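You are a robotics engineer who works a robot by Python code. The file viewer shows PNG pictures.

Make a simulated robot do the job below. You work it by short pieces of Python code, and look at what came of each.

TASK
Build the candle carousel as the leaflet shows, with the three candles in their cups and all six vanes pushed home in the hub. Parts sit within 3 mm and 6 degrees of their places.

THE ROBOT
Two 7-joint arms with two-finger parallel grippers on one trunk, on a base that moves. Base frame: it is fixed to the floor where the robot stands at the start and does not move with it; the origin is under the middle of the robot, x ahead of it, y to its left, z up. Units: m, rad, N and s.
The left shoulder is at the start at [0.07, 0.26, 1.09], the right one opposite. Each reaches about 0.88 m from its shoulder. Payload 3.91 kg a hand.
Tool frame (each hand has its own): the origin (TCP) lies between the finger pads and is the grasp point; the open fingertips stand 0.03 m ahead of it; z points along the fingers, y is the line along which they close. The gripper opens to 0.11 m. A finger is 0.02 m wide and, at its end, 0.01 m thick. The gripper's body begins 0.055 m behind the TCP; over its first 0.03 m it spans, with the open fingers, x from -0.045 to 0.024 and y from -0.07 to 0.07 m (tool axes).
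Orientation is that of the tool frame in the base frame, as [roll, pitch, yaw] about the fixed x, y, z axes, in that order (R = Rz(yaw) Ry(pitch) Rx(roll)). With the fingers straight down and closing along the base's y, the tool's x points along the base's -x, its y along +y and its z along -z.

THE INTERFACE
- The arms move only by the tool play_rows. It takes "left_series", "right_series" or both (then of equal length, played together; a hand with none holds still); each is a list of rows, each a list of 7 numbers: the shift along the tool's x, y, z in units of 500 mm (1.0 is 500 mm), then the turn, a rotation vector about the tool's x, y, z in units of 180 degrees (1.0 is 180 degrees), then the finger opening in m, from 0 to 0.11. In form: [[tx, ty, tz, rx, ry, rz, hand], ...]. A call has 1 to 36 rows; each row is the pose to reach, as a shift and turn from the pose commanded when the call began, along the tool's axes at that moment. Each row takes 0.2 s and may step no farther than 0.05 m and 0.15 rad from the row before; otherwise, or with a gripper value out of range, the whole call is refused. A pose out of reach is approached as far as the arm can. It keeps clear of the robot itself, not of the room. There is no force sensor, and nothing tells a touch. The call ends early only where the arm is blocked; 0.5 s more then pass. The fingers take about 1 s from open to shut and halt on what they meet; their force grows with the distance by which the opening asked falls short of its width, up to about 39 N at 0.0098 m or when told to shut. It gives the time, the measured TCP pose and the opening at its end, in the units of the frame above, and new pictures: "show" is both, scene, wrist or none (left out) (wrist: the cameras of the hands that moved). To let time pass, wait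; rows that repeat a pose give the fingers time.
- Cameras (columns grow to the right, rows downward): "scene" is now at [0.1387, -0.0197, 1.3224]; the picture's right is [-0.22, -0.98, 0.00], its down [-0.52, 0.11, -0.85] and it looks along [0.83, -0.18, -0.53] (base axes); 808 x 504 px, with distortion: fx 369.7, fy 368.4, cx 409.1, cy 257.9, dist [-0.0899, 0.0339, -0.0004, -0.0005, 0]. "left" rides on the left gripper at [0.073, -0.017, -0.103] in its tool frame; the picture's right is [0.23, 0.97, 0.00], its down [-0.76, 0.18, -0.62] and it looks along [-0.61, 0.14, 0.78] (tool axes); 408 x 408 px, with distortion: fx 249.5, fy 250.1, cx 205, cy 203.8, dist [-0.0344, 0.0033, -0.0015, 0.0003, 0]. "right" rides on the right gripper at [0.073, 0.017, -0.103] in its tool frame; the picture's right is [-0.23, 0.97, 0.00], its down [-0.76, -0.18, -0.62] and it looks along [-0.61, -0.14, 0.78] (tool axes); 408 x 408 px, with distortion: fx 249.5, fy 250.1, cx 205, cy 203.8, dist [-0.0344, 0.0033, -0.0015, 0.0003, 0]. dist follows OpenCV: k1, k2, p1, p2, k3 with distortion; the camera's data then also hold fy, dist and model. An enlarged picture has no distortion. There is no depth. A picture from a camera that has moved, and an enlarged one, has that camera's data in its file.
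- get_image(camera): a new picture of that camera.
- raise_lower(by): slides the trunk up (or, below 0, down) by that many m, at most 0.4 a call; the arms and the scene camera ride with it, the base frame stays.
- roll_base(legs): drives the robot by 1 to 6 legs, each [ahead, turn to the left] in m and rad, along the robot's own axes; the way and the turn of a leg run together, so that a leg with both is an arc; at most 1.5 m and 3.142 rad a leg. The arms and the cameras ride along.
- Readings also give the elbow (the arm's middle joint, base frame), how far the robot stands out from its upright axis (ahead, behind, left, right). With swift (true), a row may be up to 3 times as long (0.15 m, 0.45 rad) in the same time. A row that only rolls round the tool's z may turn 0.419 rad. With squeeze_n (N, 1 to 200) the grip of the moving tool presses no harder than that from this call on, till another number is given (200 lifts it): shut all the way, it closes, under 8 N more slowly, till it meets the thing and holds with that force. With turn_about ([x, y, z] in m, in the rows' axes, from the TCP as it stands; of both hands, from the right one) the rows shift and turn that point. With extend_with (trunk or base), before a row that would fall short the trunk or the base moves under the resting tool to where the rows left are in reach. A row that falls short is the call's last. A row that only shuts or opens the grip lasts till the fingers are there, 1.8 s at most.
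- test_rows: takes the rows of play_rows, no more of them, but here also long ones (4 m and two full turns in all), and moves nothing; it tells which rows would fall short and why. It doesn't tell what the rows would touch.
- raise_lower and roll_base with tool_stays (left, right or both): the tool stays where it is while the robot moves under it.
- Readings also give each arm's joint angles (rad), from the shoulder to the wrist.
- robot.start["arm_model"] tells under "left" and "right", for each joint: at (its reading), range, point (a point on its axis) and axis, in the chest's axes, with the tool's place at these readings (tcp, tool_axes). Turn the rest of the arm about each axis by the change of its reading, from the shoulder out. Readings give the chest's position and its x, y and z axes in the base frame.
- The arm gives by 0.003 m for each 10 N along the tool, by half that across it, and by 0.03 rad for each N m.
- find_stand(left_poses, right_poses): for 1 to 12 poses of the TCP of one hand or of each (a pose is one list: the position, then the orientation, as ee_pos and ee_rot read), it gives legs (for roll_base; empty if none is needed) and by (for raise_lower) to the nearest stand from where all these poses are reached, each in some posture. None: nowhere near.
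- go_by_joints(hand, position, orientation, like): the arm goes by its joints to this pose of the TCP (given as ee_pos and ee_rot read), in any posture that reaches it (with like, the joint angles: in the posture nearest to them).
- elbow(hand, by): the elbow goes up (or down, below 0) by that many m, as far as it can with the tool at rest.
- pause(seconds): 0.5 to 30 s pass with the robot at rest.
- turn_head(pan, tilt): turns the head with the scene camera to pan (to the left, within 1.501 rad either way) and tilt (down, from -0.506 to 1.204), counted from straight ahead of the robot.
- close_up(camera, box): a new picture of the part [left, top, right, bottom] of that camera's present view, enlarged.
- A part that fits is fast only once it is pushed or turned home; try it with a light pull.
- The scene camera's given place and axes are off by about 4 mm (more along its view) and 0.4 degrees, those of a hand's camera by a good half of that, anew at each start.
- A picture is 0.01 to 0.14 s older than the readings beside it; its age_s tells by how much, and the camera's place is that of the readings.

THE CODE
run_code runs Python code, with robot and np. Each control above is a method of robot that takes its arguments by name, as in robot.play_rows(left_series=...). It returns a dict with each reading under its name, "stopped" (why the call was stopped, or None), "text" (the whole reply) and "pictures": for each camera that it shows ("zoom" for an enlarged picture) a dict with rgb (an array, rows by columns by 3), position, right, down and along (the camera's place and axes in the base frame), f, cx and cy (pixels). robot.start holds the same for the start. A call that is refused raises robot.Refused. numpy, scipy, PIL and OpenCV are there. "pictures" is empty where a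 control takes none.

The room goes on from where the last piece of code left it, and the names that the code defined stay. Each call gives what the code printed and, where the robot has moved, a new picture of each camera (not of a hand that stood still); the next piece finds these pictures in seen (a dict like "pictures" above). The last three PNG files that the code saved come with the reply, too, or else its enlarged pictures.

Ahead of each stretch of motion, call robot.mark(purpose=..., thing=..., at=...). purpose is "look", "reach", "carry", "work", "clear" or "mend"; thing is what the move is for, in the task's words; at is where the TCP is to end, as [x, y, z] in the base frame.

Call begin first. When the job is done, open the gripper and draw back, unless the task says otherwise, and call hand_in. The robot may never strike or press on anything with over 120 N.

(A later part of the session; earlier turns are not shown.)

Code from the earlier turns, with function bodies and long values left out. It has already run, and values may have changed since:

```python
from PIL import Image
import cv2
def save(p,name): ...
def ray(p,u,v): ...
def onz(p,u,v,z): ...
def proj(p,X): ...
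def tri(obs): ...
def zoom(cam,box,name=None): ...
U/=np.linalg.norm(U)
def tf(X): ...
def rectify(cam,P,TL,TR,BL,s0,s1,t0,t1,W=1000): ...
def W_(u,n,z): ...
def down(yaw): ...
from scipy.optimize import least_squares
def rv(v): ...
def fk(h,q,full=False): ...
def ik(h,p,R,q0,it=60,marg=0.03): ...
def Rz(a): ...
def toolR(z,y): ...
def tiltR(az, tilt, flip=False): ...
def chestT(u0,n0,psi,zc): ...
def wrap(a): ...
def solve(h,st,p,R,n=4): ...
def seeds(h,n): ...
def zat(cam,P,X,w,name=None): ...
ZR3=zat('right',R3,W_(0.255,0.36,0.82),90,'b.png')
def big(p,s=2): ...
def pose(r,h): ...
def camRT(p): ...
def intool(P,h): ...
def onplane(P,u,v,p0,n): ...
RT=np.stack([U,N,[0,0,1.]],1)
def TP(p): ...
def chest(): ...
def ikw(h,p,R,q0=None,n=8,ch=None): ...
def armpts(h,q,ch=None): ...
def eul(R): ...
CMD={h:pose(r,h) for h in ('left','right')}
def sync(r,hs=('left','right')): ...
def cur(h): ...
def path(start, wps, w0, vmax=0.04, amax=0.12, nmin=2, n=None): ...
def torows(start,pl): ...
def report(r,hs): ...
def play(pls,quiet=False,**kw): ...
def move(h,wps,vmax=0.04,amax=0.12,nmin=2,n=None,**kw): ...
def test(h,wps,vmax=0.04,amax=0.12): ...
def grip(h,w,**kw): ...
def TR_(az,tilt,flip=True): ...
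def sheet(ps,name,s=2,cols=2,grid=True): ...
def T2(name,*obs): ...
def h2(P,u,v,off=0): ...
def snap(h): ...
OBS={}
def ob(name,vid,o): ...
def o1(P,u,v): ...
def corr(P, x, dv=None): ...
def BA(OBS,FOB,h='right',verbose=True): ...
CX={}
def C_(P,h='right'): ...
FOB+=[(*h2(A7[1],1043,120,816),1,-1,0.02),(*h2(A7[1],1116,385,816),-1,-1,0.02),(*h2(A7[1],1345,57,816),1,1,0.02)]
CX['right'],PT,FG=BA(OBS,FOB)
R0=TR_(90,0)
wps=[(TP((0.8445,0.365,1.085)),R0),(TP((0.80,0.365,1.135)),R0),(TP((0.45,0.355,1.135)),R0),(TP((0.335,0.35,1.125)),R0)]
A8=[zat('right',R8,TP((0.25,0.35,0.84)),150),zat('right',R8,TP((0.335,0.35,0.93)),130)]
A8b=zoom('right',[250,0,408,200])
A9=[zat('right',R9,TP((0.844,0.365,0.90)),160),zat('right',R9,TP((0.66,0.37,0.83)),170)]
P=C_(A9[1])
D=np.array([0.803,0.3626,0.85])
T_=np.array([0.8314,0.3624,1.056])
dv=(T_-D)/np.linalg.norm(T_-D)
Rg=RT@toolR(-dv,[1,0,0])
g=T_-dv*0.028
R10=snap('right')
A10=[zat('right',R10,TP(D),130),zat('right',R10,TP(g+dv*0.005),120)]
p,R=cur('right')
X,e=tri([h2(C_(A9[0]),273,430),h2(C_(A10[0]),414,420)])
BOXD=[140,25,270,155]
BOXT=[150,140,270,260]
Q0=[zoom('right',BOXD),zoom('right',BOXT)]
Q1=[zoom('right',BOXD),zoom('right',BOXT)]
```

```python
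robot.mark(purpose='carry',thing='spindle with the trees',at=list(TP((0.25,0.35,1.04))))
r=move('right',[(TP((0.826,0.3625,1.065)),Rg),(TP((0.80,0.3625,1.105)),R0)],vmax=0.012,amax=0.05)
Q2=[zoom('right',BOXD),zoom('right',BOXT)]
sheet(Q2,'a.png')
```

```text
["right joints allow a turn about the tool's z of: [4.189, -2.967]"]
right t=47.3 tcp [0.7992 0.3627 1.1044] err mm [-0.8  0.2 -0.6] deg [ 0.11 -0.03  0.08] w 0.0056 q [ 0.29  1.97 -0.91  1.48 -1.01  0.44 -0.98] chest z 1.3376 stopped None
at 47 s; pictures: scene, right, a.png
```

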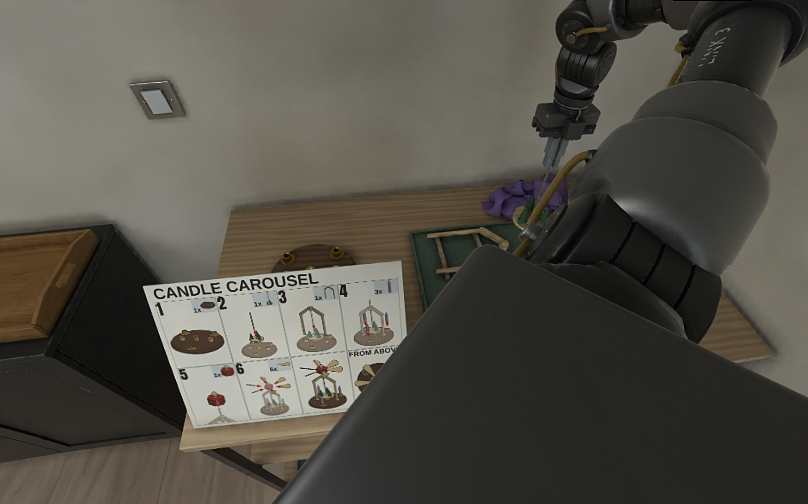

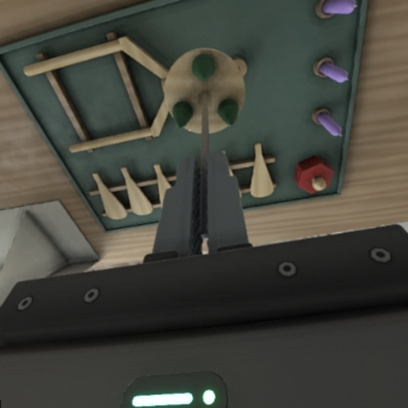

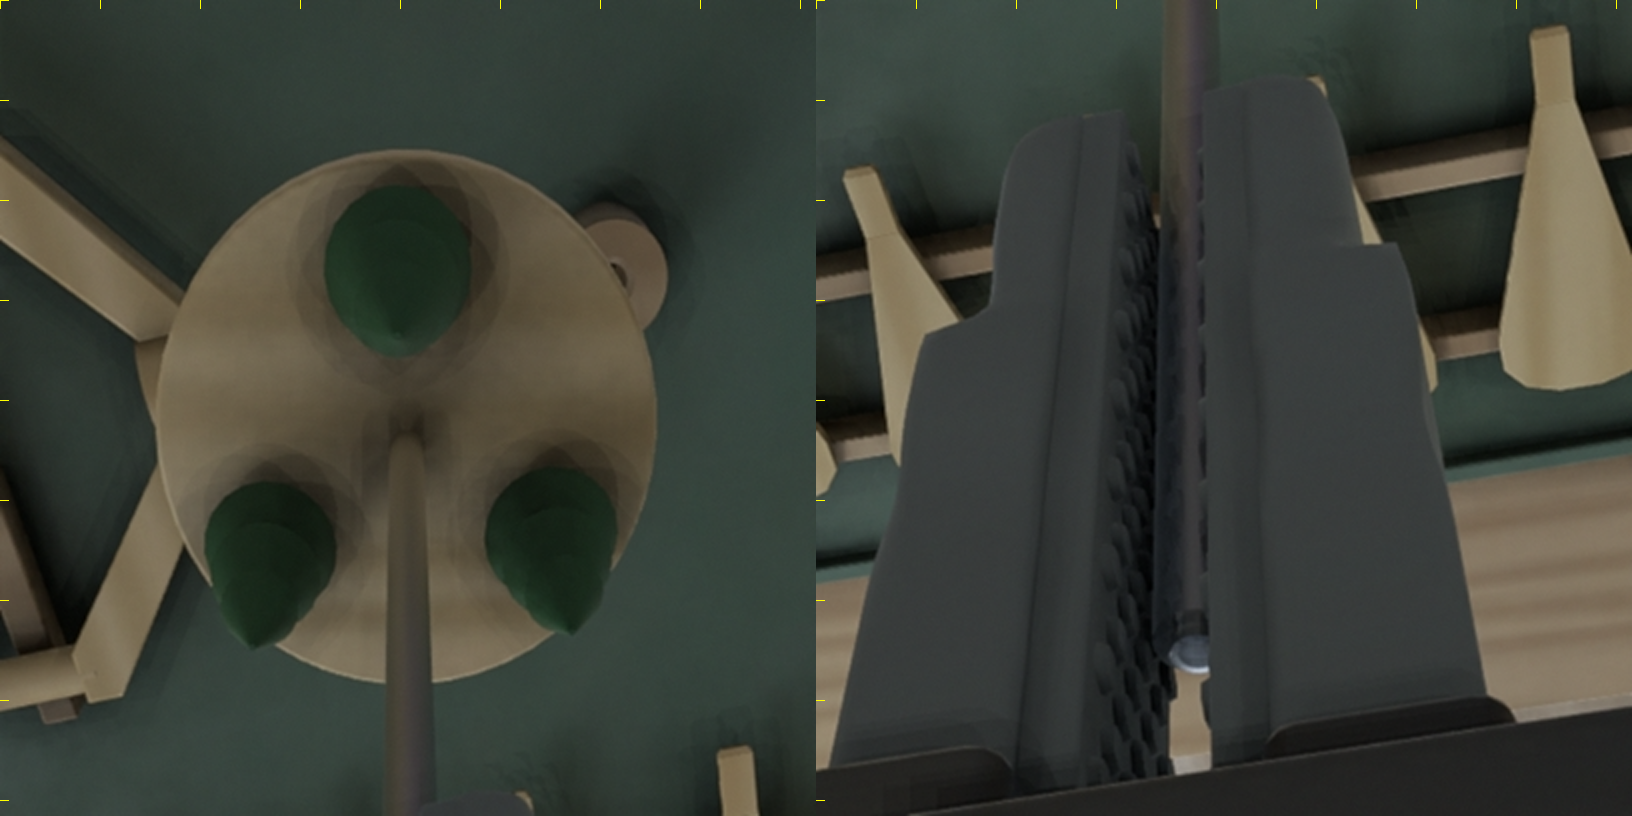

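```python
for nm,a,b in [('ctr',(220,211),(442,430)),('s1',(288,255),(245,470)),('s2',(143,152),(657,371)),('cA',(218,329),(136,220)),('cB',(73,231),(604,96)),('cC',(326,81),(540,710))]:
    ob(nm,3,o1(ZR3,*a));ob(nm,8,h2(A8[0],*b))
ob('footF',8,h2(A8b,594,293));ob('v6',8,h2(A8b,603,433));ob('v5',8,h2(A8b,753,401))
FOB+=[(*h2(Q2[1],1122,110,816),1,-1,0.0056),(*h2(Q2[1],1203,92,816),1,1,0.0056)]
CX['right'],PT,FG=BA(OBS,FOB)
```

```text
cam mm [-1.0433 -2.2955 -1.1201] +- [0.243  1.3406 1.6476] deg [ 0.0332  0.1293 -0.1025] +- [0.0888 0.0804 0.0678] finger [0.0263 0.0098 0.0008] cost 43.72902627413892 185
top [0.8448 0.3672 1.0577] [0.8 0.7 2.5]
disc [0.8456 0.3696 0.8711] [ 2.   1.8 11.5]
tree1 [0.8461 0.397  0.9161] [ 1.5  1.1 10.3]
tree2 [0.8197 0.3504 0.8978] [2.1 1.2 7.1]
acB [0.7005 0.4337 0.8359] [0.7 0.6 2.8]
acB2 [0.7092 0.4332 0.831 ] [2.5 1.6 7.7]
acF [0.7026 0.3033 0.8426] [0.9 0.6 2.7]
footB [0.5576 0.4293 0.8309] [1.1 0.9 2.9]
footF [0.5561 0.3101 0.8317] [0.6 0.6 2.3]
v6 [0.5713 0.2539 0.8249] [0.7 0.7 2.3]
v5 [0.6263 0.2537 0.825 ] [0.7 0.6 2.3]
v4 [0.6863 0.2467 0.8263] [ 7.5  1.8 11.5]
v2 [0.802  0.2465 0.8273] [3.4 2.5 7.4]
v1 [0.8615 0.2455 0.8249] [ 4.6  6.4 15.3]
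w1 [0.9621 0.27   0.896 ] [0.8 3.7 6.3]
w2 [0.963  0.3395 0.896 ] [0.7 2.6 6. ]
w3 [0.9644 0.4085 0.8946] [1.1 1.4 5. ]
ring [0.7541 0.3654 0.8259] [ 6.   0.6 17.8]
ctr [0.2584 0.3492 0.8476] [1.  0.7 3.1]
s1 [0.1978 0.3498 0.8383] [1.3 0.9 3.3]
s2 [0.318  0.3483 0.8388] [0.8 0.6 3. ]
cA [0.198  0.4124 0.8382] [1.3 1.2 3.8]
cB [0.3209 0.4102 0.8367] [0.7 0.7 3.2]
cC [0.2568 0.2609 0.8378] [1.  0.7 2.9]
at 47 s; pictures: none, as the robot has not moved
```

```python
Pt=C_(intool(Q2[0],'right'))
for z in (0.175,0.18,0.185):
    a=onz(*h2(Pt,157,420),z);b=onz(*h2(Pt,657,415),z);c=onz(*h2(Pt,404,149),z);d=onz(*h2(Pt,410,684),z)
    print(z,np.linalg.norm(a-b),np.linalg.norm(c-d),onz(*h2(Pt,407,449),z),(c+d)/2)
topT=onplane(*h2(C_(intool(Q2[1],'right')),1194,655,816),[0,0,-0.0242],[0,0,1]);print(topT)
discT=onz(*h2(Pt,407,449),0.181);tipT=discT+(discT-topT)*0.043/0.205;print(tipT)
ctr=PT['ctr'].copy()
hov=ctr+np.array([0,0,0.016])-R0@tipT
r=move('right',[(TP((0.45,0.352,1.108)),R0),(TP((0.30,0.35,1.10)),R0),(hov,R0)],vmax=0.028)
R11=snap('right');S11=snap('scene')
A11=[zat('right',R11,TP((0.258,0.35,0.85)),170),zoom('right',BOXD)]
sheet(A11,'a.png');B11=zat('scene',S11,TP((0.258,0.35,0.92)),170,'b.png')
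```

```text
0.175 0.08512016264247667 0.08633459257445293 [0.0017 0.0005 0.175 ] [0.0025 0.0008 0.175 ]
0.18 0.0866483268576174 0.08788455947777271 [0.0003 0.0002 0.18  ] [0.0012 0.0005 0.18  ]
0.185 0.08817649107275817 0.08943452638109249 [-0.001  -0.0001  0.185 ] [-0.0001  0.0002  0.185 ]
[-0.0052 -0.0009 -0.0242]
[0.0012 0.0004 0.224 ]
["right joints allow a turn about the tool's z of: [0.0, 0.0]"]
right t=52.4 tcp [0.2607 0.3472 1.0884] err mm [ 2.7 -0.8  0.7] deg [-0.    0.38  0.08] w 0.0056 q [-1.16  2.56  0.72  1.43 -1.    0.42  0.05] chest z 1.3392 stopped None
at 52 s; pictures: scene, right, a.png, b.png
```

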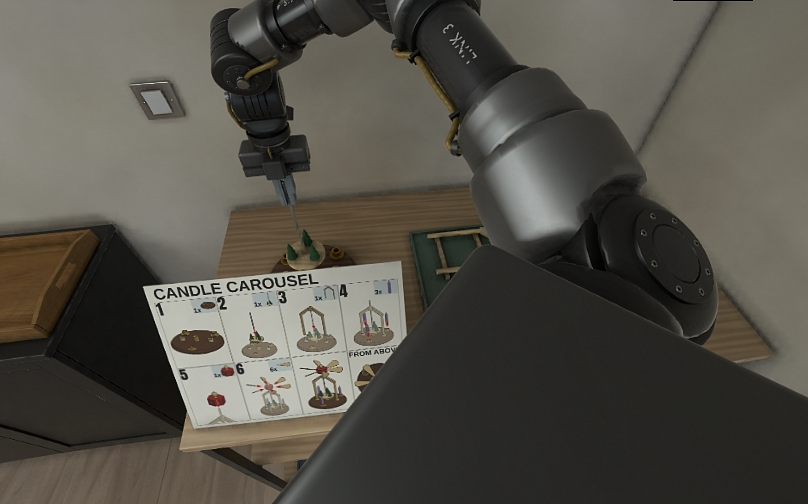

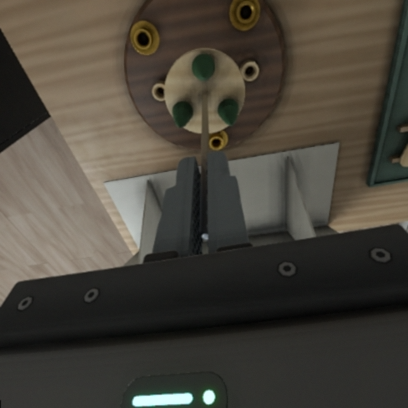

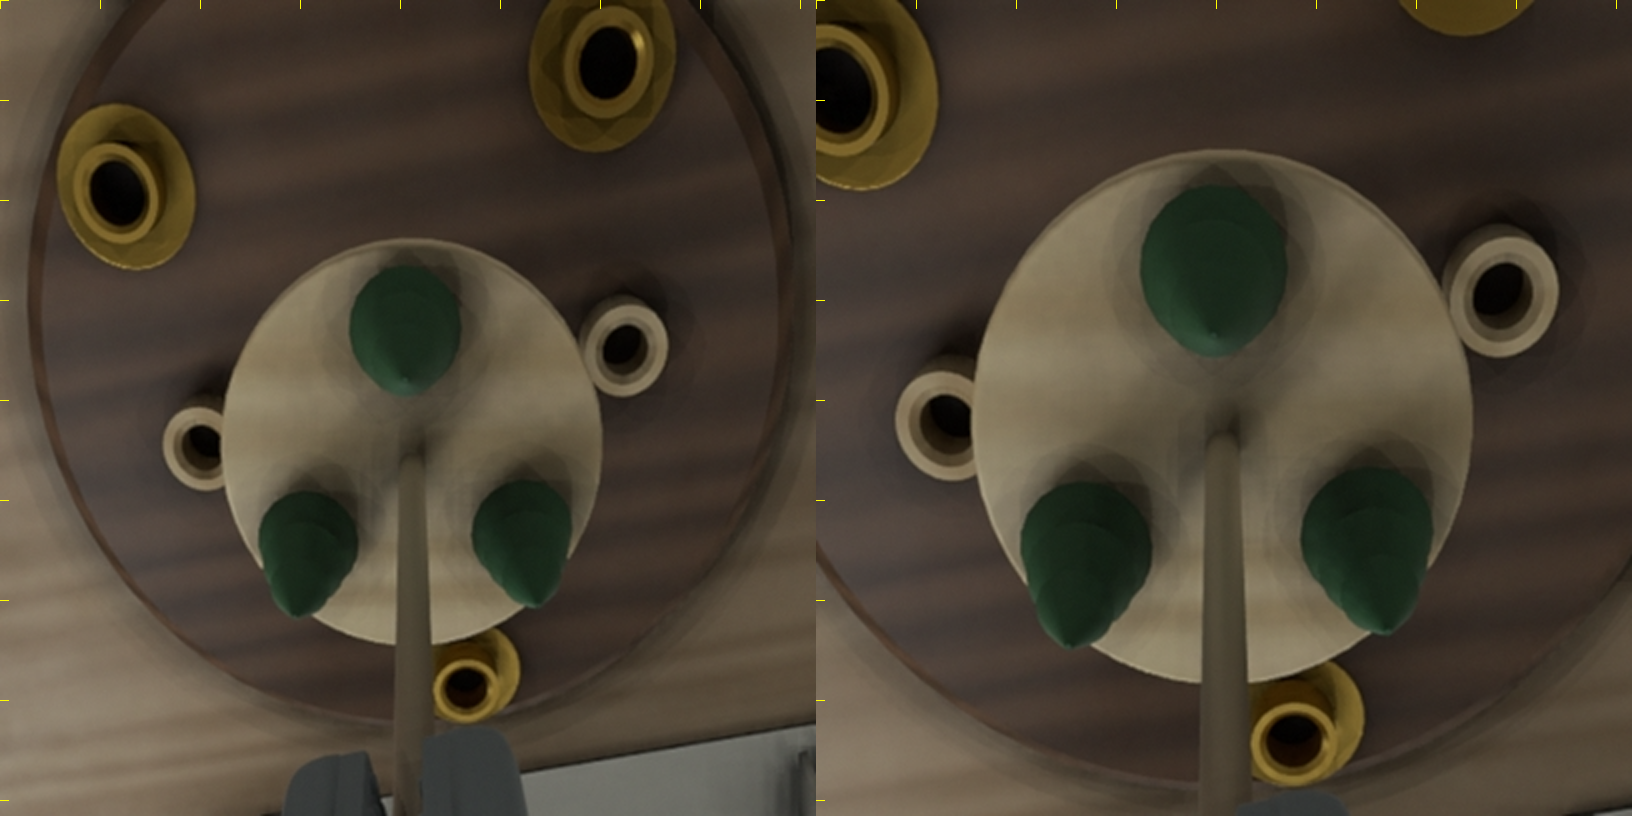

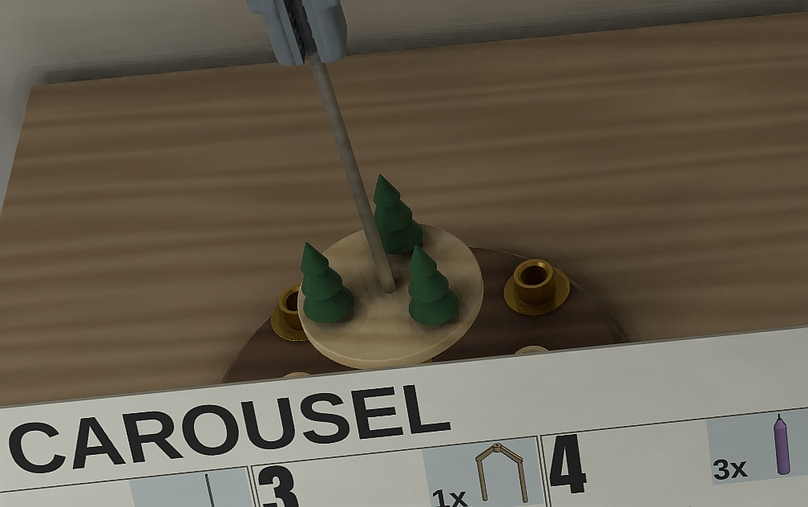

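```python
P=C_(A11[0]);p,R=cur('right')
s1=onz(*h2(P,203,448),0.8385);s2=onz(*h2(P,625,351),0.8385)
cs={k:onz(*h2(P,*q),0.8375) for k,q in dict(cA=(116,193),cB=(608,63),cC=(465,691)).items()}
print(tf(s1),tf(s2),np.linalg.norm(s1-s2),{k:tf(v)-tf(PT[k]) for k,v in cs.items()})
mid=(s1+s2)/2;tip=p+R@tipT;print('mid',tf(mid),'tip',tf(tip),'disc',tf(p+R@discT))
print('scene check',tri([h2(C_(A11[1]),407,449),(B11,390,291)]))
for z in (0.838,): print(tf(onz(B11,534,271,z)), tf(PT['cB']))
test('right',[(CMD['right'][0]+np.array([0,0,-0.04]),R0)],vmax=0.01)
```

```text
[0.1975 0.3489 0.8385] [0.3169 0.347  0.8385] 0.11935184467445151 {'cA': array([-0.0019, -0.0014, -0.0007]), 'cB': array([-0.0009, -0.0011,  0.0008]), 'cC': array([-0.0014, -0.0013, -0.0003])}
mid [0.2572 0.348  0.8385] tip [0.2596 0.3484 0.8644] disc [0.2597 0.3472 0.9074]
scene check (array([0.944 , 0.002 , 0.9003]), [0.007, 0.007])
[0.307  0.4038 0.838 ] [0.3209 0.4102 0.8367]
right hand would fall short: row 1, 2, 3, 4, 5, 6, 7 (row 1: joint 1, 2 at its end (1 is at the shoulder); short by 0.004 m and 0.0 rad; another posture of the arm reaches the last pose; with extend_with the robot looks for a place from which the rows are in reach)
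at 52 s; pictures: scene
```

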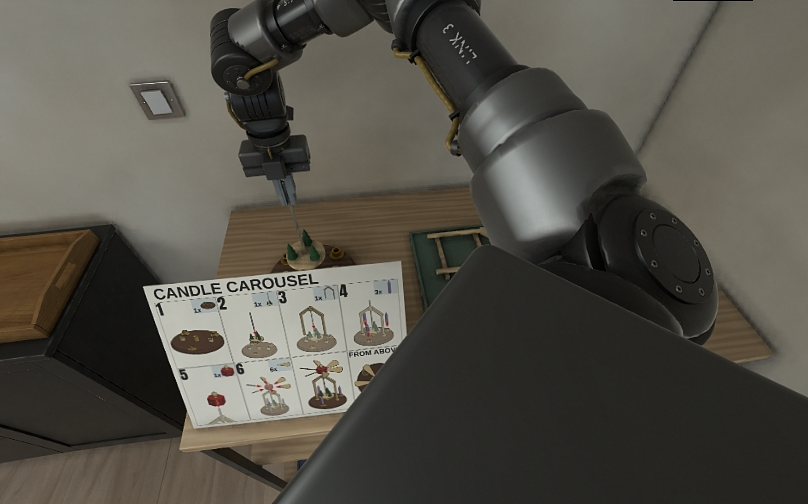

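```python
Bw=zoom('scene',[190,0,370,230],'a.png')
S11=snap('scene')
q=tf(np.array([0.6765,-0.652,0]));print(q)
def chW(u0,n0,psi,zc):
    Rc=Rz(0.9397+np.radians(psi));return W_(u0,n0,zc)-Rc@np.array([0.003,0,0]),Rc
al=55
Rp=TR_(180,al,True);Rd=TR_(90,90-al,False)
for psi in (45,57,70):
  for zc in (1.25,1.42):
    ch=chW(q[0],q[1],psi,zc)
    for nm,p,R in [('pick',(0.682,0.31,0.842),Rp),('hi',(0.318,0.338,1.04),Rd),('lo',(0.318,0.338,0.947),Rd)]:
        o=ikw('right',TP(p),R,ch=ch,n=8)
        o.sort(key=lambda q_:-armpts('right',q_,ch)[1,2])
        print(psi,zc,nm,len(o))
        for q_ in o[:1]+o[-1:]: print('    ',np.round(q_,2),np.round(armpts('right',q_,ch)[1:4],2).tolist())
```

```text
[ 0.4215 -0.3399  0.    ]
45 1.25 pick 8
     [ 0.31  1.51 -1.78  1.19  0.9   0.84 -1.77] [[0.82, 0.16, 1.2], [0.87, 0.25, 0.99], [0.84, 0.31, 0.95]]
     [-0.47  1.06  0.56  0.98 -1.44  0.57  3.02] [[0.84, 0.09, 1.09], [0.87, 0.31, 1.02], [0.84, 0.31, 0.95]]
45 1.25 hi 8
     [ 2.08  0.65 -2.35  1.98 -1.28 -0.36 -2.67] [[0.51, 0.24, 1.38], [0.31, 0.21, 1.27], [0.32, 0.23, 1.2]]
     [ 1.97  0.72 -2.15  1.97 -1.43 -0.4  -2.7 ] [[0.52, 0.25, 1.35], [0.31, 0.21, 1.27], [0.32, 0.23, 1.2]]
45 1.25 lo 8
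     [ 1.89  0.6  -2.44  1.9  -1.12 -0.51 -2.66] [[0.48, 0.25, 1.33], [0.3, 0.22, 1.18], [0.32, 0.23, 1.1]]
     [ 0.49  0.01  0.46  1.9  -1.17 -1.98  1.33] [[0.43, 0.05, 0.93], [0.39, 0.23, 1.07], [0.32, 0.23, 1.1]]
45 1.42 pick 8
     [ 0.18  0.9  -1.03  0.21 -0.28  1.39 -2.74] [[0.71, 0.13, 1.17], [0.81, 0.28, 1.02], [0.84, 0.31, 0.95]]
     [ 0.11  0.86 -1.08  0.19  0.29  1.4  -2.23] [[0.72, 0.11, 1.16], [0.82, 0.25, 1.0], [0.84, 0.31, 0.95]]
45 1.42 hi 8
     [ 1.74  0.53 -2.53  1.78 -0.95 -0.58 -2.68] [[0.45, 0.25, 1.45], [0.3, 0.22, 1.27], [0.32, 0.23, 1.2]]
     [ 0.41  0.18  0.28  1.71 -1.44 -1.79  1.84] [[0.49, 0.07, 1.09], [0.39, 0.26, 1.19], [0.32, 0.23, 1.2]]
45 1.42 lo 8
     [ 1.51  0.48 -2.53  1.57 -0.79 -0.63 -2.76] [[0.43, 0.25, 1.37], [0.3, 0.23, 1.18], [0.32, 0.23, 1.1]]
     [ 0.4   0.61 -0.5   1.57 -0.77 -1.37  1.99] [[0.6, 0.14, 1.14], [0.39, 0.25, 1.13], [0.32, 0.23, 1.1]]
57 1.25 pick 8
     [ 1.86  2.11 -2.54  1.21 -0.54  1.02 -2.75] [[0.83, 0.11, 1.17], [0.84, 0.29, 1.02], [0.84, 0.31, 0.95]]
     [-0.88  0.97  0.83  0.88 -1.44  0.74  2.89] [[0.8, 0.11, 1.11], [0.86, 0.32, 1.03], [0.84, 0.31, 0.95]]
57 1.25 hi 8
     [ 2.25  0.94 -2.52  2.18 -1.37 -0.42 -2.58] [[0.5, 0.27, 1.38], [0.3, 0.21, 1.27], [0.32, 0.23, 1.2]]
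     [ 2.2   0.97 -2.43  2.18 -1.43 -0.43 -2.58] [[0.5, 0.28, 1.37], [0.3, 0.21, 1.27], [0.32, 0.23, 1.2]]
57 1.25 lo 8
     [ 1.95  0.93 -2.48  2.08 -1.25 -0.62 -2.59] [[0.47, 0.29, 1.32], [0.29, 0.22, 1.18], [0.32, 0.23, 1.1]]
     [ 1.77  1.03 -2.18  2.07 -1.43 -0.66 -2.62] [[0.5, 0.29, 1.28], [0.29, 0.23, 1.18], [0.32, 0.23, 1.1]]
57 1.42 pick 0
57 1.42 hi 8
     [ 1.75  0.87 -2.53  1.95 -1.04 -0.72 -2.64] [[0.44, 0.29, 1.44], [0.29, 0.23, 1.27], [0.32, 0.23, 1.2]]
     [ 1.26  1.06 -1.71  1.91 -1.44 -0.86 -2.79] [[0.51, 0.29, 1.35], [0.3, 0.25, 1.27], [0.32, 0.23, 1.2]]
57 1.42 lo 8
     [ 1.5   0.79 -2.54  1.74 -0.8  -0.77 -2.73] [[0.41, 0.28, 1.37], [0.3, 0.24, 1.18], [0.32, 0.23, 1.1]]
     [ 0.1   0.72 -0.15  1.72 -0.95 -1.37  2.17] [[0.59, 0.15, 1.14], [0.38, 0.26, 1.14], [0.32, 0.23, 1.1]]
70 1.25 pick 6
     [ 1.78  2.32 -2.54  1.03 -0.53  1.2  -2.85] [[0.77, 0.12, 1.18], [0.82, 0.29, 1.02], [0.84, 0.31, 0.95]]
     [-1.09  0.88 -0.19  0.59  1.37  1.26 -1.31] [[0.74, 0.13, 1.11], [0.87, 0.24, 0.95], [0.84, 0.31, 0.95]]
70 1.25 hi 3
     [-0.34  1.95  0.04  2.34 -1.42 -0.48 -2.56] [[0.5, 0.28, 1.37], [0.3, 0.21, 1.27], [0.32, 0.23, 1.2]]
     [-0.34  1.94  0.06  2.34 -1.44 -0.48 -2.56] [[0.5, 0.28, 1.37], [0.3, 0.21, 1.27], [0.32, 0.23, 1.2]]
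70 1.25 lo 2
     [-0.79  1.91  0.18  2.23 -1.22 -0.72 -2.58] [[0.46, 0.3, 1.32], [0.29, 0.23, 1.18], [0.32, 0.23, 1.1]]
     [-0.8   1.91  0.18  2.23 -1.23 -0.72 -2.58] [[0.46, 0.3, 1.32], [0.29, 0.23, 1.18], [0.32, 0.23, 1.1]]
70 1.42 pick 0
70 1.42 hi 8
     [ 1.77  1.31 -2.51  2.08 -1.13 -0.86 -2.7 ] [[0.46, 0.31, 1.42], [0.29, 0.24, 1.27], [0.32, 0.23, 1.2]]
     [ 0.63  1.39 -1.09  2.06 -1.44 -0.93 -2.79] [[0.51, 0.3, 1.35], [0.3, 0.25, 1.27], [0.32, 0.23, 1.2]]
70 1.42 lo 8
     [ 1.46  1.15 -2.54  1.86 -0.73 -0.89 -2.81] [[0.41, 0.3, 1.38], [0.3, 0.25, 1.18], [0.32, 0.23, 1.1]]
     [-0.26  0.95  0.02  1.83 -1.08 -1.23  2.61] [[0.58, 0.21, 1.2], [0.35, 0.27, 1.16], [0.32, 0.23, 1.1]]
at 52 s; pictures: a.png
```

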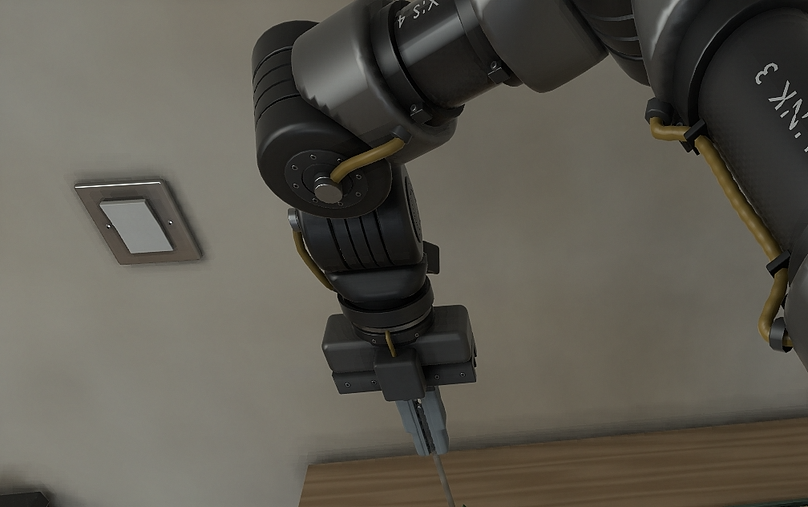

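```python
robot.mark(purpose='carry',thing='spindle with the trees',at=list(TP((0.2575,0.3475,1.05))))
r=robot.roll_base(legs=[[0,0.17]],tool_stays='right');print(r['text'])
sync(r);report(r,['right'])
R12=snap('right');A12=[zoom('right',[120,0,290,170]),zoom('right',BOXD)];sheet(A12,'a.png')
test('right',[(CMD['right'][0]+np.array([0,0,-0.04])-0.003*U,R0)],vmax=0.01)
```

```text
time: 52.8
left_ee_pos: [0.3124, -0.1841, 1.333]
left_ee_rot: [3.14, 0.0, -1.407]
left_width: 0.1102
left_joint angles: [2.4, 0.501, -2.108, 1.625, -1.47, 0.698, 2.531]
left_elbow: [0.2103, -0.4105, 1.5829]
right_ee_pos: [0.9525, -0.0025, 1.0884]
right_ee_rot: [-3.135, 0.0, 0.941]
right_width: 0.0056
right_joint angles: [-1.157, 2.56, 0.723, 1.429, -0.998, 0.422, 0.049]
right_elbow: [1.0553, -0.2061, 1.448]
trunk travel left (down, up): [-0.848, 0.092]
robot x, y, heading: [0.6765, -0.652, 1.731]
stands out: [0.656, 0.284, 0.499, 0.534]
chest position: [0.6739, -0.6515, 1.3392]
chest axes: [[-0.163, 0.9866, -0.0002], [-0.9866, -0.163, 0.0002], [0.0002, 0.0002, 1.0]]
head pan, tilt: [-0.949, 0.878]
cut short: leg 1
right t=52.8 tcp [0.2611 0.3473 1.0884] err mm [0. 0. 0.] deg [0. 0. 0.] w 0.0056 q [-1.16  2.56  0.72  1.43 -1.    0.42  0.05] chest z 1.3392 stopped None
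right hand would fall short: row 2, 3, 4, 5, 6, 7 (row 2: joint 1, 2 at its end (1 is at the shoulder); short by 0.004 m and 0.0 rad; another posture of the arm reaches the last pose; with extend_with the robot looks for a place from which the rows are in reach)
at 53 s; pictures: scene, a.png
```

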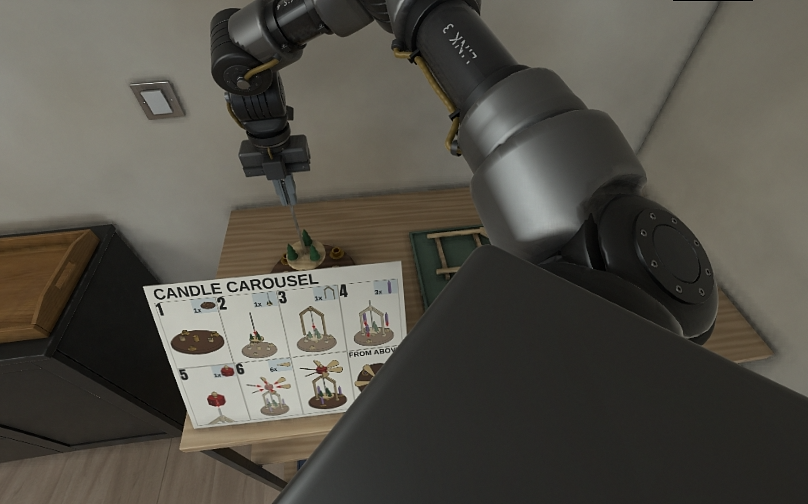

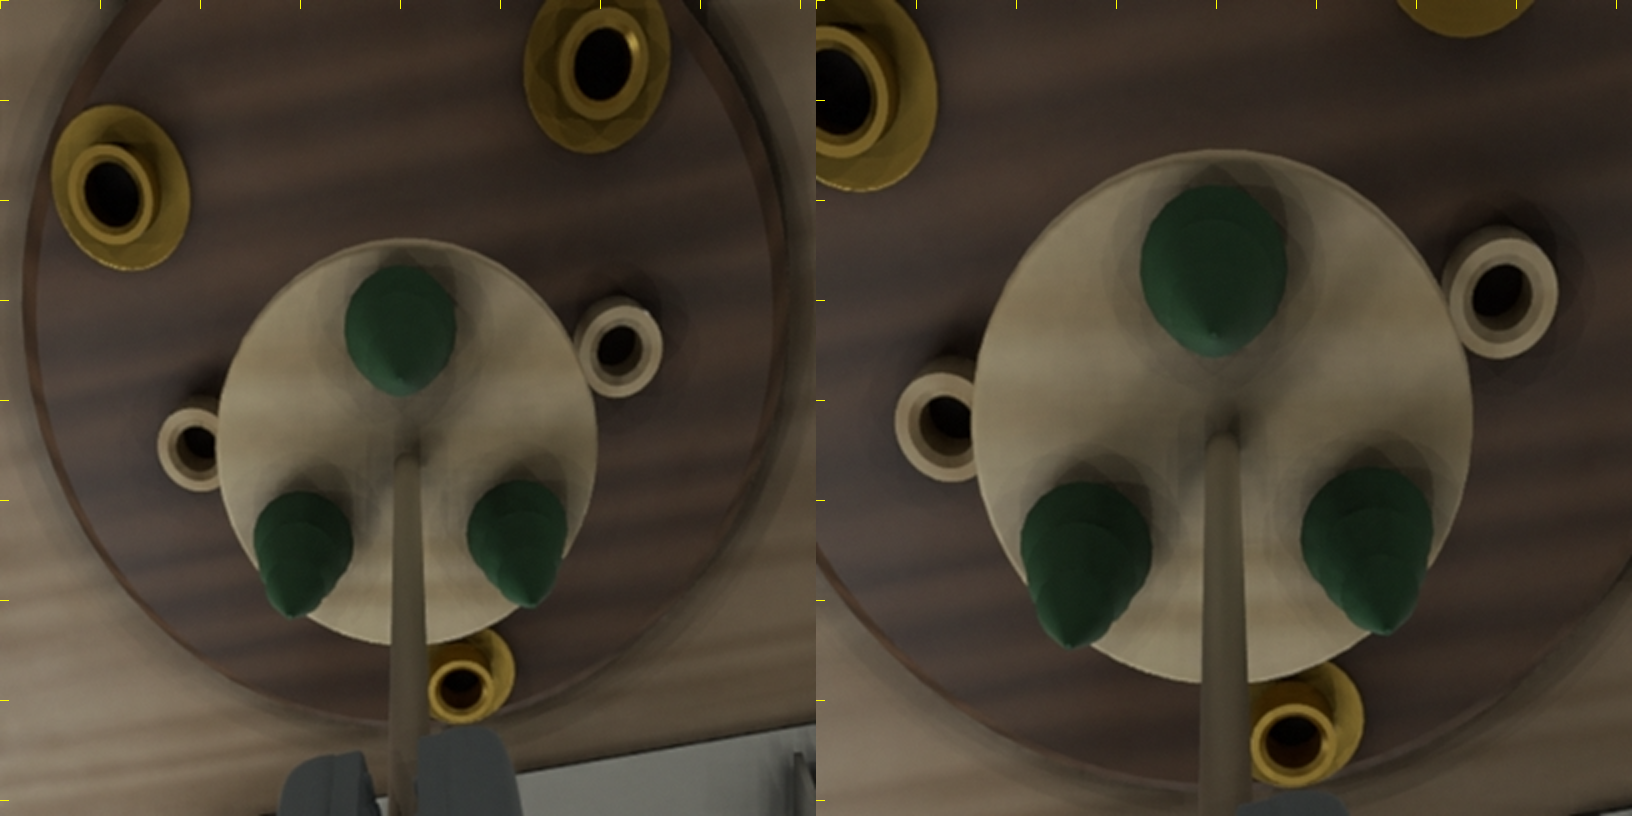

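```python
r=robot.roll_base(legs=[[0,0.15]]);print(r['text'].split('\n')[-5:],r['robot x, y, heading'])
sync(r);report(r,['right'])
ctr=(PT['ctr']+np.r_[mid[:2],PT['ctr'][2]])/2
hov=ctr+np.array([0,0,0.014])-R0@tipT
r=move('right',[(hov,R0)],vmax=0.025)
R12=snap('right');A12=[zoom('right',[120,0,290,170]),zoom('right',BOXD)];sheet(A12,'a.png')
test('right',[(CMD['right'][0]+np.array([0,0,-0.04])-0.003*U,R0)],vmax=0.01)
```

```text
['robot x, y, heading: [0.6728, -0.6501, 1.883]', 'stands out: [0.656, 0.284, 0.503, 0.531]', 'chest position: [0.6701, -0.6509, 1.3387]', 'chest axes: [[-0.31, 0.9508, -0.0003], [-0.9507, -0.31, -0.0021], [-0.0021, -0.0003, 1.0]]', 'head pan, tilt: [-0.949, 0.878]'] [0.6728, -0.6501, 1.883]
right t=54.4 tcp [0.1556 0.3144 1.0882] err mm [0. 0. 0.] deg [0. 0. 0.] w 0.0056 q [-1.16  2.56  0.72  1.43 -1.    0.42  0.05] chest z 1.3387 stopped None
["right joints allow a turn about the tool's z of: [2.967, -3.316]"]
right t=56.6 tcp [0.2585 0.3487 1.0842] err mm [ 1.1  1.3 -1.5] deg [-0.   -0.21 -0.1 ] w 0.0056 q [-1.05  2.33  0.64  1.58 -1.02  0.34  0.08] chest z 1.3378 stopped None
every row is in reach
at 57 s; pictures: scene, right, left, a.png
```

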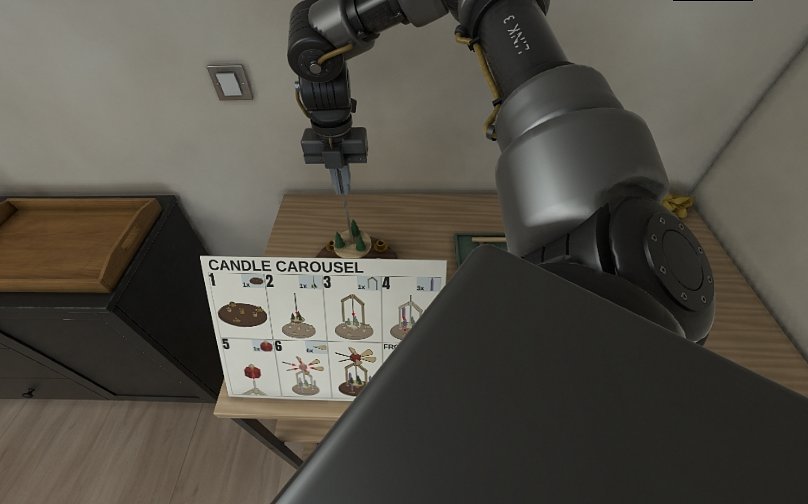

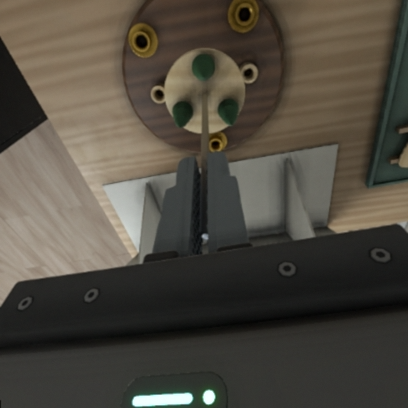

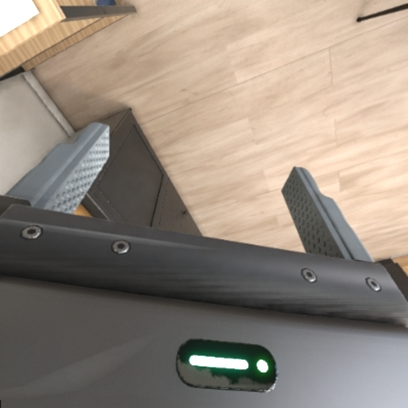

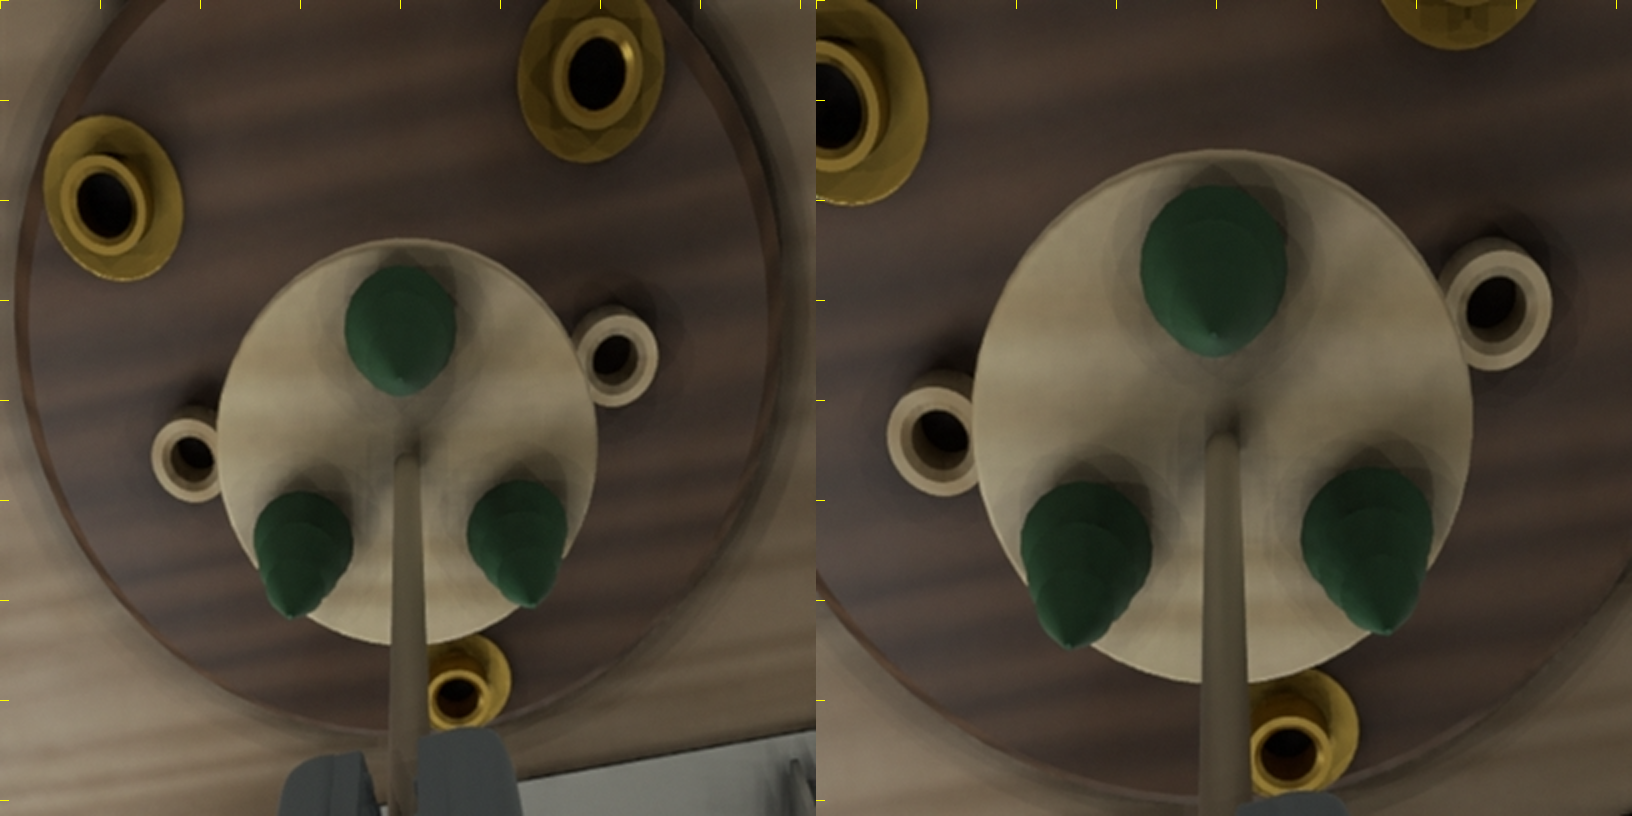

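```python
from scipy.ndimage import map_coordinates, gaussian_filter
def fitcirc(P,c,rad,nrm=(0,0,1),band=0.002,sign=0,fixr=False,draw=None,chan=None):
    # fit a circle in the plane through c; returns centre, radius, inlier share
    nrm=np.array(nrm,float);e1=np.cross(nrm,[1,0,0] if abs(nrm[0])<0.9 else [0,1,0]);e1/=np.linalg.norm(e1);e2=np.cross(nrm,e1)
    g=P['rgb'].astype(float);g=gaussian_filter(g.mean(2) if chan is None else g@np.array(chan,float),0.7)
    c=np.array(c,float);th=np.linspace(0,2*np.pi,90,endpoint=False);D=np.cos(th)[:,None]*e1+np.sin(th)[:,None]*e2
    for b in (band,band*0.5):
        rs=np.linspace(rad-b,rad+b,41);X=c+D[:,None,:]*rs[None,:,None];q=proj(P,X.reshape(-1,3))
        I=map_coordinates(g,[q[:,1],q[:,0]],order=1,mode='nearest').reshape(90,41);G=np.gradient(I,axis=1)
        G=np.abs(G) if sign==0 else G*sign
        k=G.argmax(1);st=G.max(1);ok=(k>0)&(k<40)&(st>0.25*np.percentile(st,75));E=np.stack([np.cos(th),np.sin(th)],1)*rs[k][:,None]
        f=lambda x:np.linalg.norm(E[ok]-x[:2],axis=1)-(rad if fixr else x[2])
        s=least_squares(f,[0,0,rad],loss='cauchy',f_scale=0.00015,x_scale=1e-3);c=c+s.x[0]*e1+s.x[1]*e2
        if not fixr: rad=s.x[2]
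    inl=(np.abs(s.fun)<0.0003).sum()/90
    if draw is not None:
        for a in proj(P,c+D*rad)[::2]: cv2.circle(draw,(int(a[0]*2+1),int(a[1]*2+1)),1,(255,0,0),-1)
    return c,rad,round(inl,2)
P=C_(A12[0]);p,R=cur('right');im=big(P).copy();got={}
for k,rad,z in [('s1',0.0115,0.8385),('s2',0.0115,0.8385),('cA',0.0078,0.8375),('cB',0.0078,0.8375)]:
    c0=PT[k].copy();c0[2]=z;c,rr,inl=fitcirc(P,c0,rad,sign=-1 if k[0]=='s' else 1,draw=im);got[k]=c;print(k,tf(c),round(rr,4),inl,tf(c)-tf(PT[k]))
c,rr,inl=fitcirc(P,p+R@discT,0.0435,sign=-1,draw=im);print('disc',tf(c),rr,inl,R.T@(c-p))
mid=(got['s1']+got['s2'])/2;print('mid',tf(mid),'tip',tf(p+R@tipT))
Image.fromarray(im).save('a.png')
```

```text
s1 [0.1967 0.3489 0.8385] 0.011 0.73 [-0.0011 -0.0008  0.0002]
s2 [0.3169 0.3472 0.8385] 0.0111 0.77 [-0.0012 -0.001  -0.0003]
cA [0.1966 0.4108 0.8375] 0.0075 0.69 [-0.0014 -0.0017 -0.0007]
cB [0.3197 0.4094 0.8375] 0.0069 1.0 [-0.0013 -0.0009  0.0008]
disc [0.2597 0.3513 0.9032] 0.04379743865402108 0.6 [0.0026 0.0006 0.181 ]
mid [0.2568 0.3481 0.8385] tip [0.2597 0.3498 0.8602]
at 57 s; pictures: a.png
```

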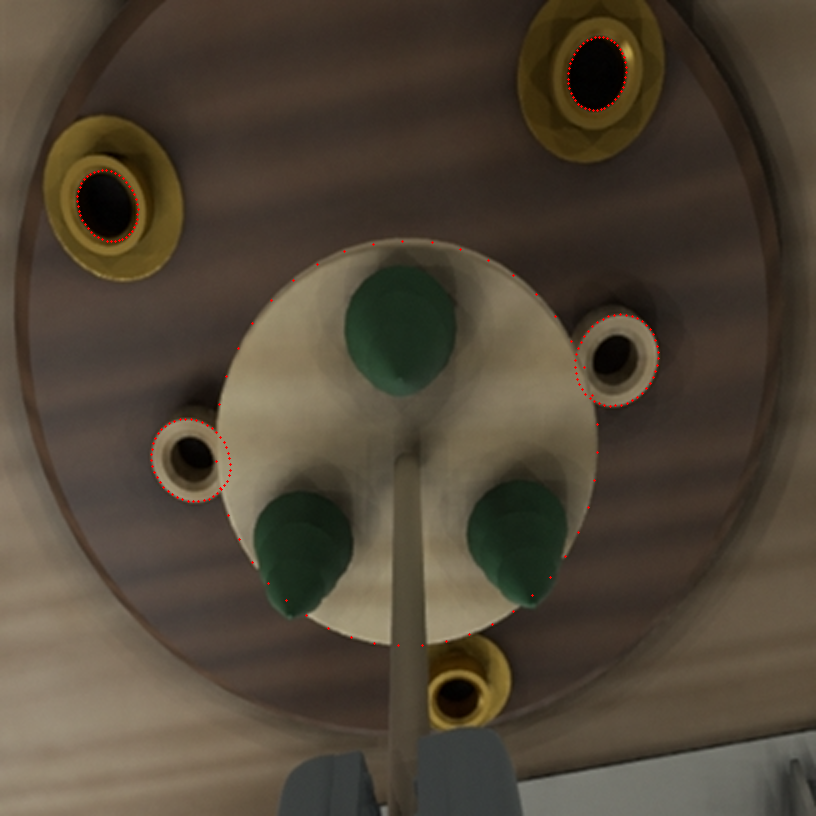

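```python
print('rod base',tf(onz(*h2(P,407,469),0.9032)))
def shiftT(h,du,dn,dz): return CMD[h][0]+RT@np.array([du,dn,dz])
r=move('right',[(shiftT('right',-0.0024,-0.0024,-0.008),R0)],n=3)
def spcheck():
    A=zoom('right',[120,0,290,170]);P=C_(A);p,R=cur('right');im=big(P).copy()
    cc=[fitcirc(P,got[k],0.011,sign=-1,draw=im) for k in ('s1','s2')];mid=(cc[0][0]+cc[1][0])/2
    c,rr,inl=fitcirc(P,p+R@(discT+[0.002,0,0]),0.0437,sign=-1,draw=im)
    print('mid',tf(mid),cc[0][1:],cc[1][1:],'disc',tf(c),rr,inl,'off mm',(tf(c)-tf(mid))*1e3,'in tool',R.T@(c-p))
    Image.fromarray(np.hstack([im,big(zoom('right',BOXT))])).save('a.png')
spcheck()
```

```text
rod base [0.2595 0.35   0.9032]
["right joints allow a turn about the tool's z of: [2.967, -3.316]"]
right t=58.5 tcp [0.2567 0.3445 1.0765] err mm [ 1.7 -0.5 -1.2] deg [-0.11  0.32 -0.04] w 0.0056 q [-1.07  2.33  0.64  1.6  -1.    0.32  0.09] chest z 1.3378 stopped None
mid [0.257  0.3479 0.8385] (np.float64(0.011070483497168916), np.float64(0.64)) (np.float64(0.01111174432221076), np.float64(0.96)) disc [0.2558 0.3479 0.8955] 0.04390223128468126 0.72 off mm [-1.1936  0.0131 56.9981] in tool [0.0038 0.0001 0.181 ]
at 59 s; pictures: scene, right, a.png
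```

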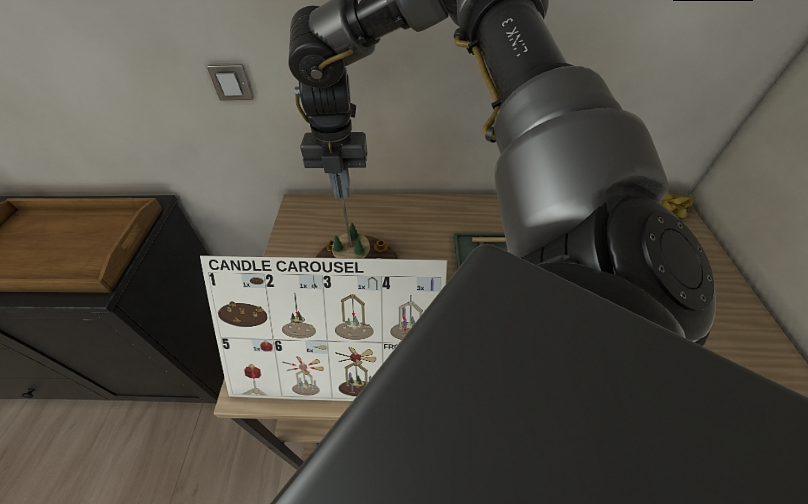

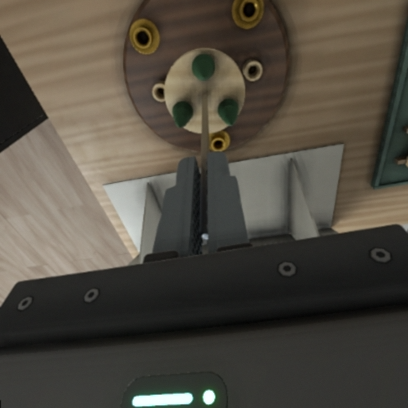

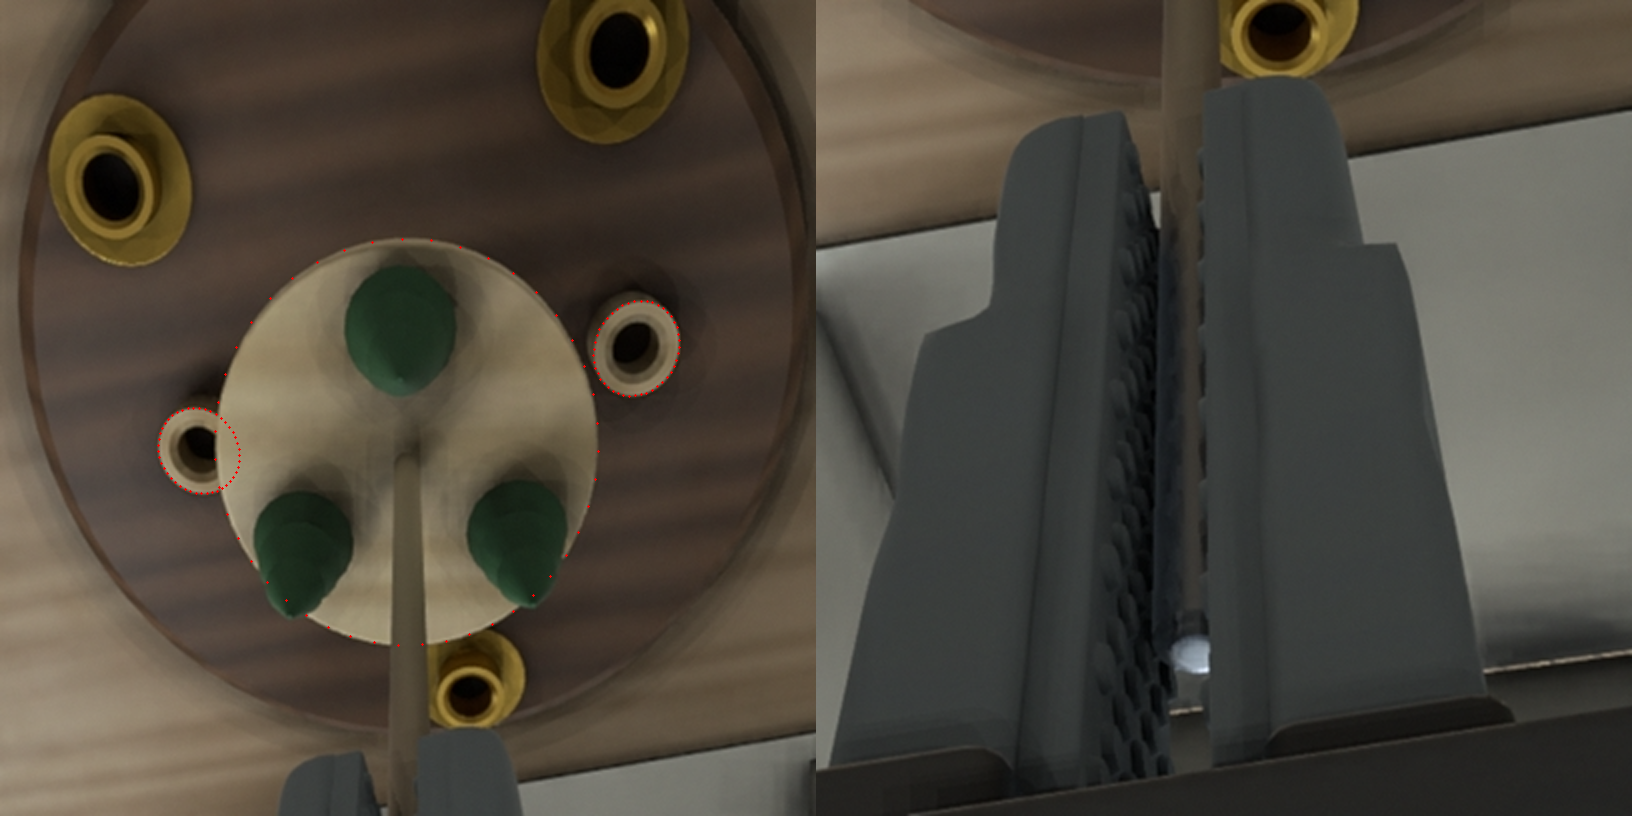

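```python
r=move('right',[(shiftT('right',0.0007,0,-0.020),R0)],n=6)
spcheck()
```

```text
["right joints allow a turn about the tool's z of: [2.793, -3.316]"]
right t=60.2 tcp [0.2583 0.346  1.0579] err mm [2.6 1.1 0.2] deg [-0.17  0.21 -0.04] w 0.0056 q [-1.12  2.33  0.63  1.58 -0.97  0.3   0.09] chest z 1.3378 stopped None
mid [0.2561 0.347  0.8385] (np.float64(0.011045733653767457), np.float64(0.8)) (np.float64(0.011058473444939538), np.float64(0.94)) disc [0.2562 0.3477 0.8769] 0.04370770874684562 0.7 off mm [ 0.1498  0.6424 38.3951] in tool [ 0.0022 -0.0014  0.181 ]
at 60 s; pictures: scene, right, a.png
```

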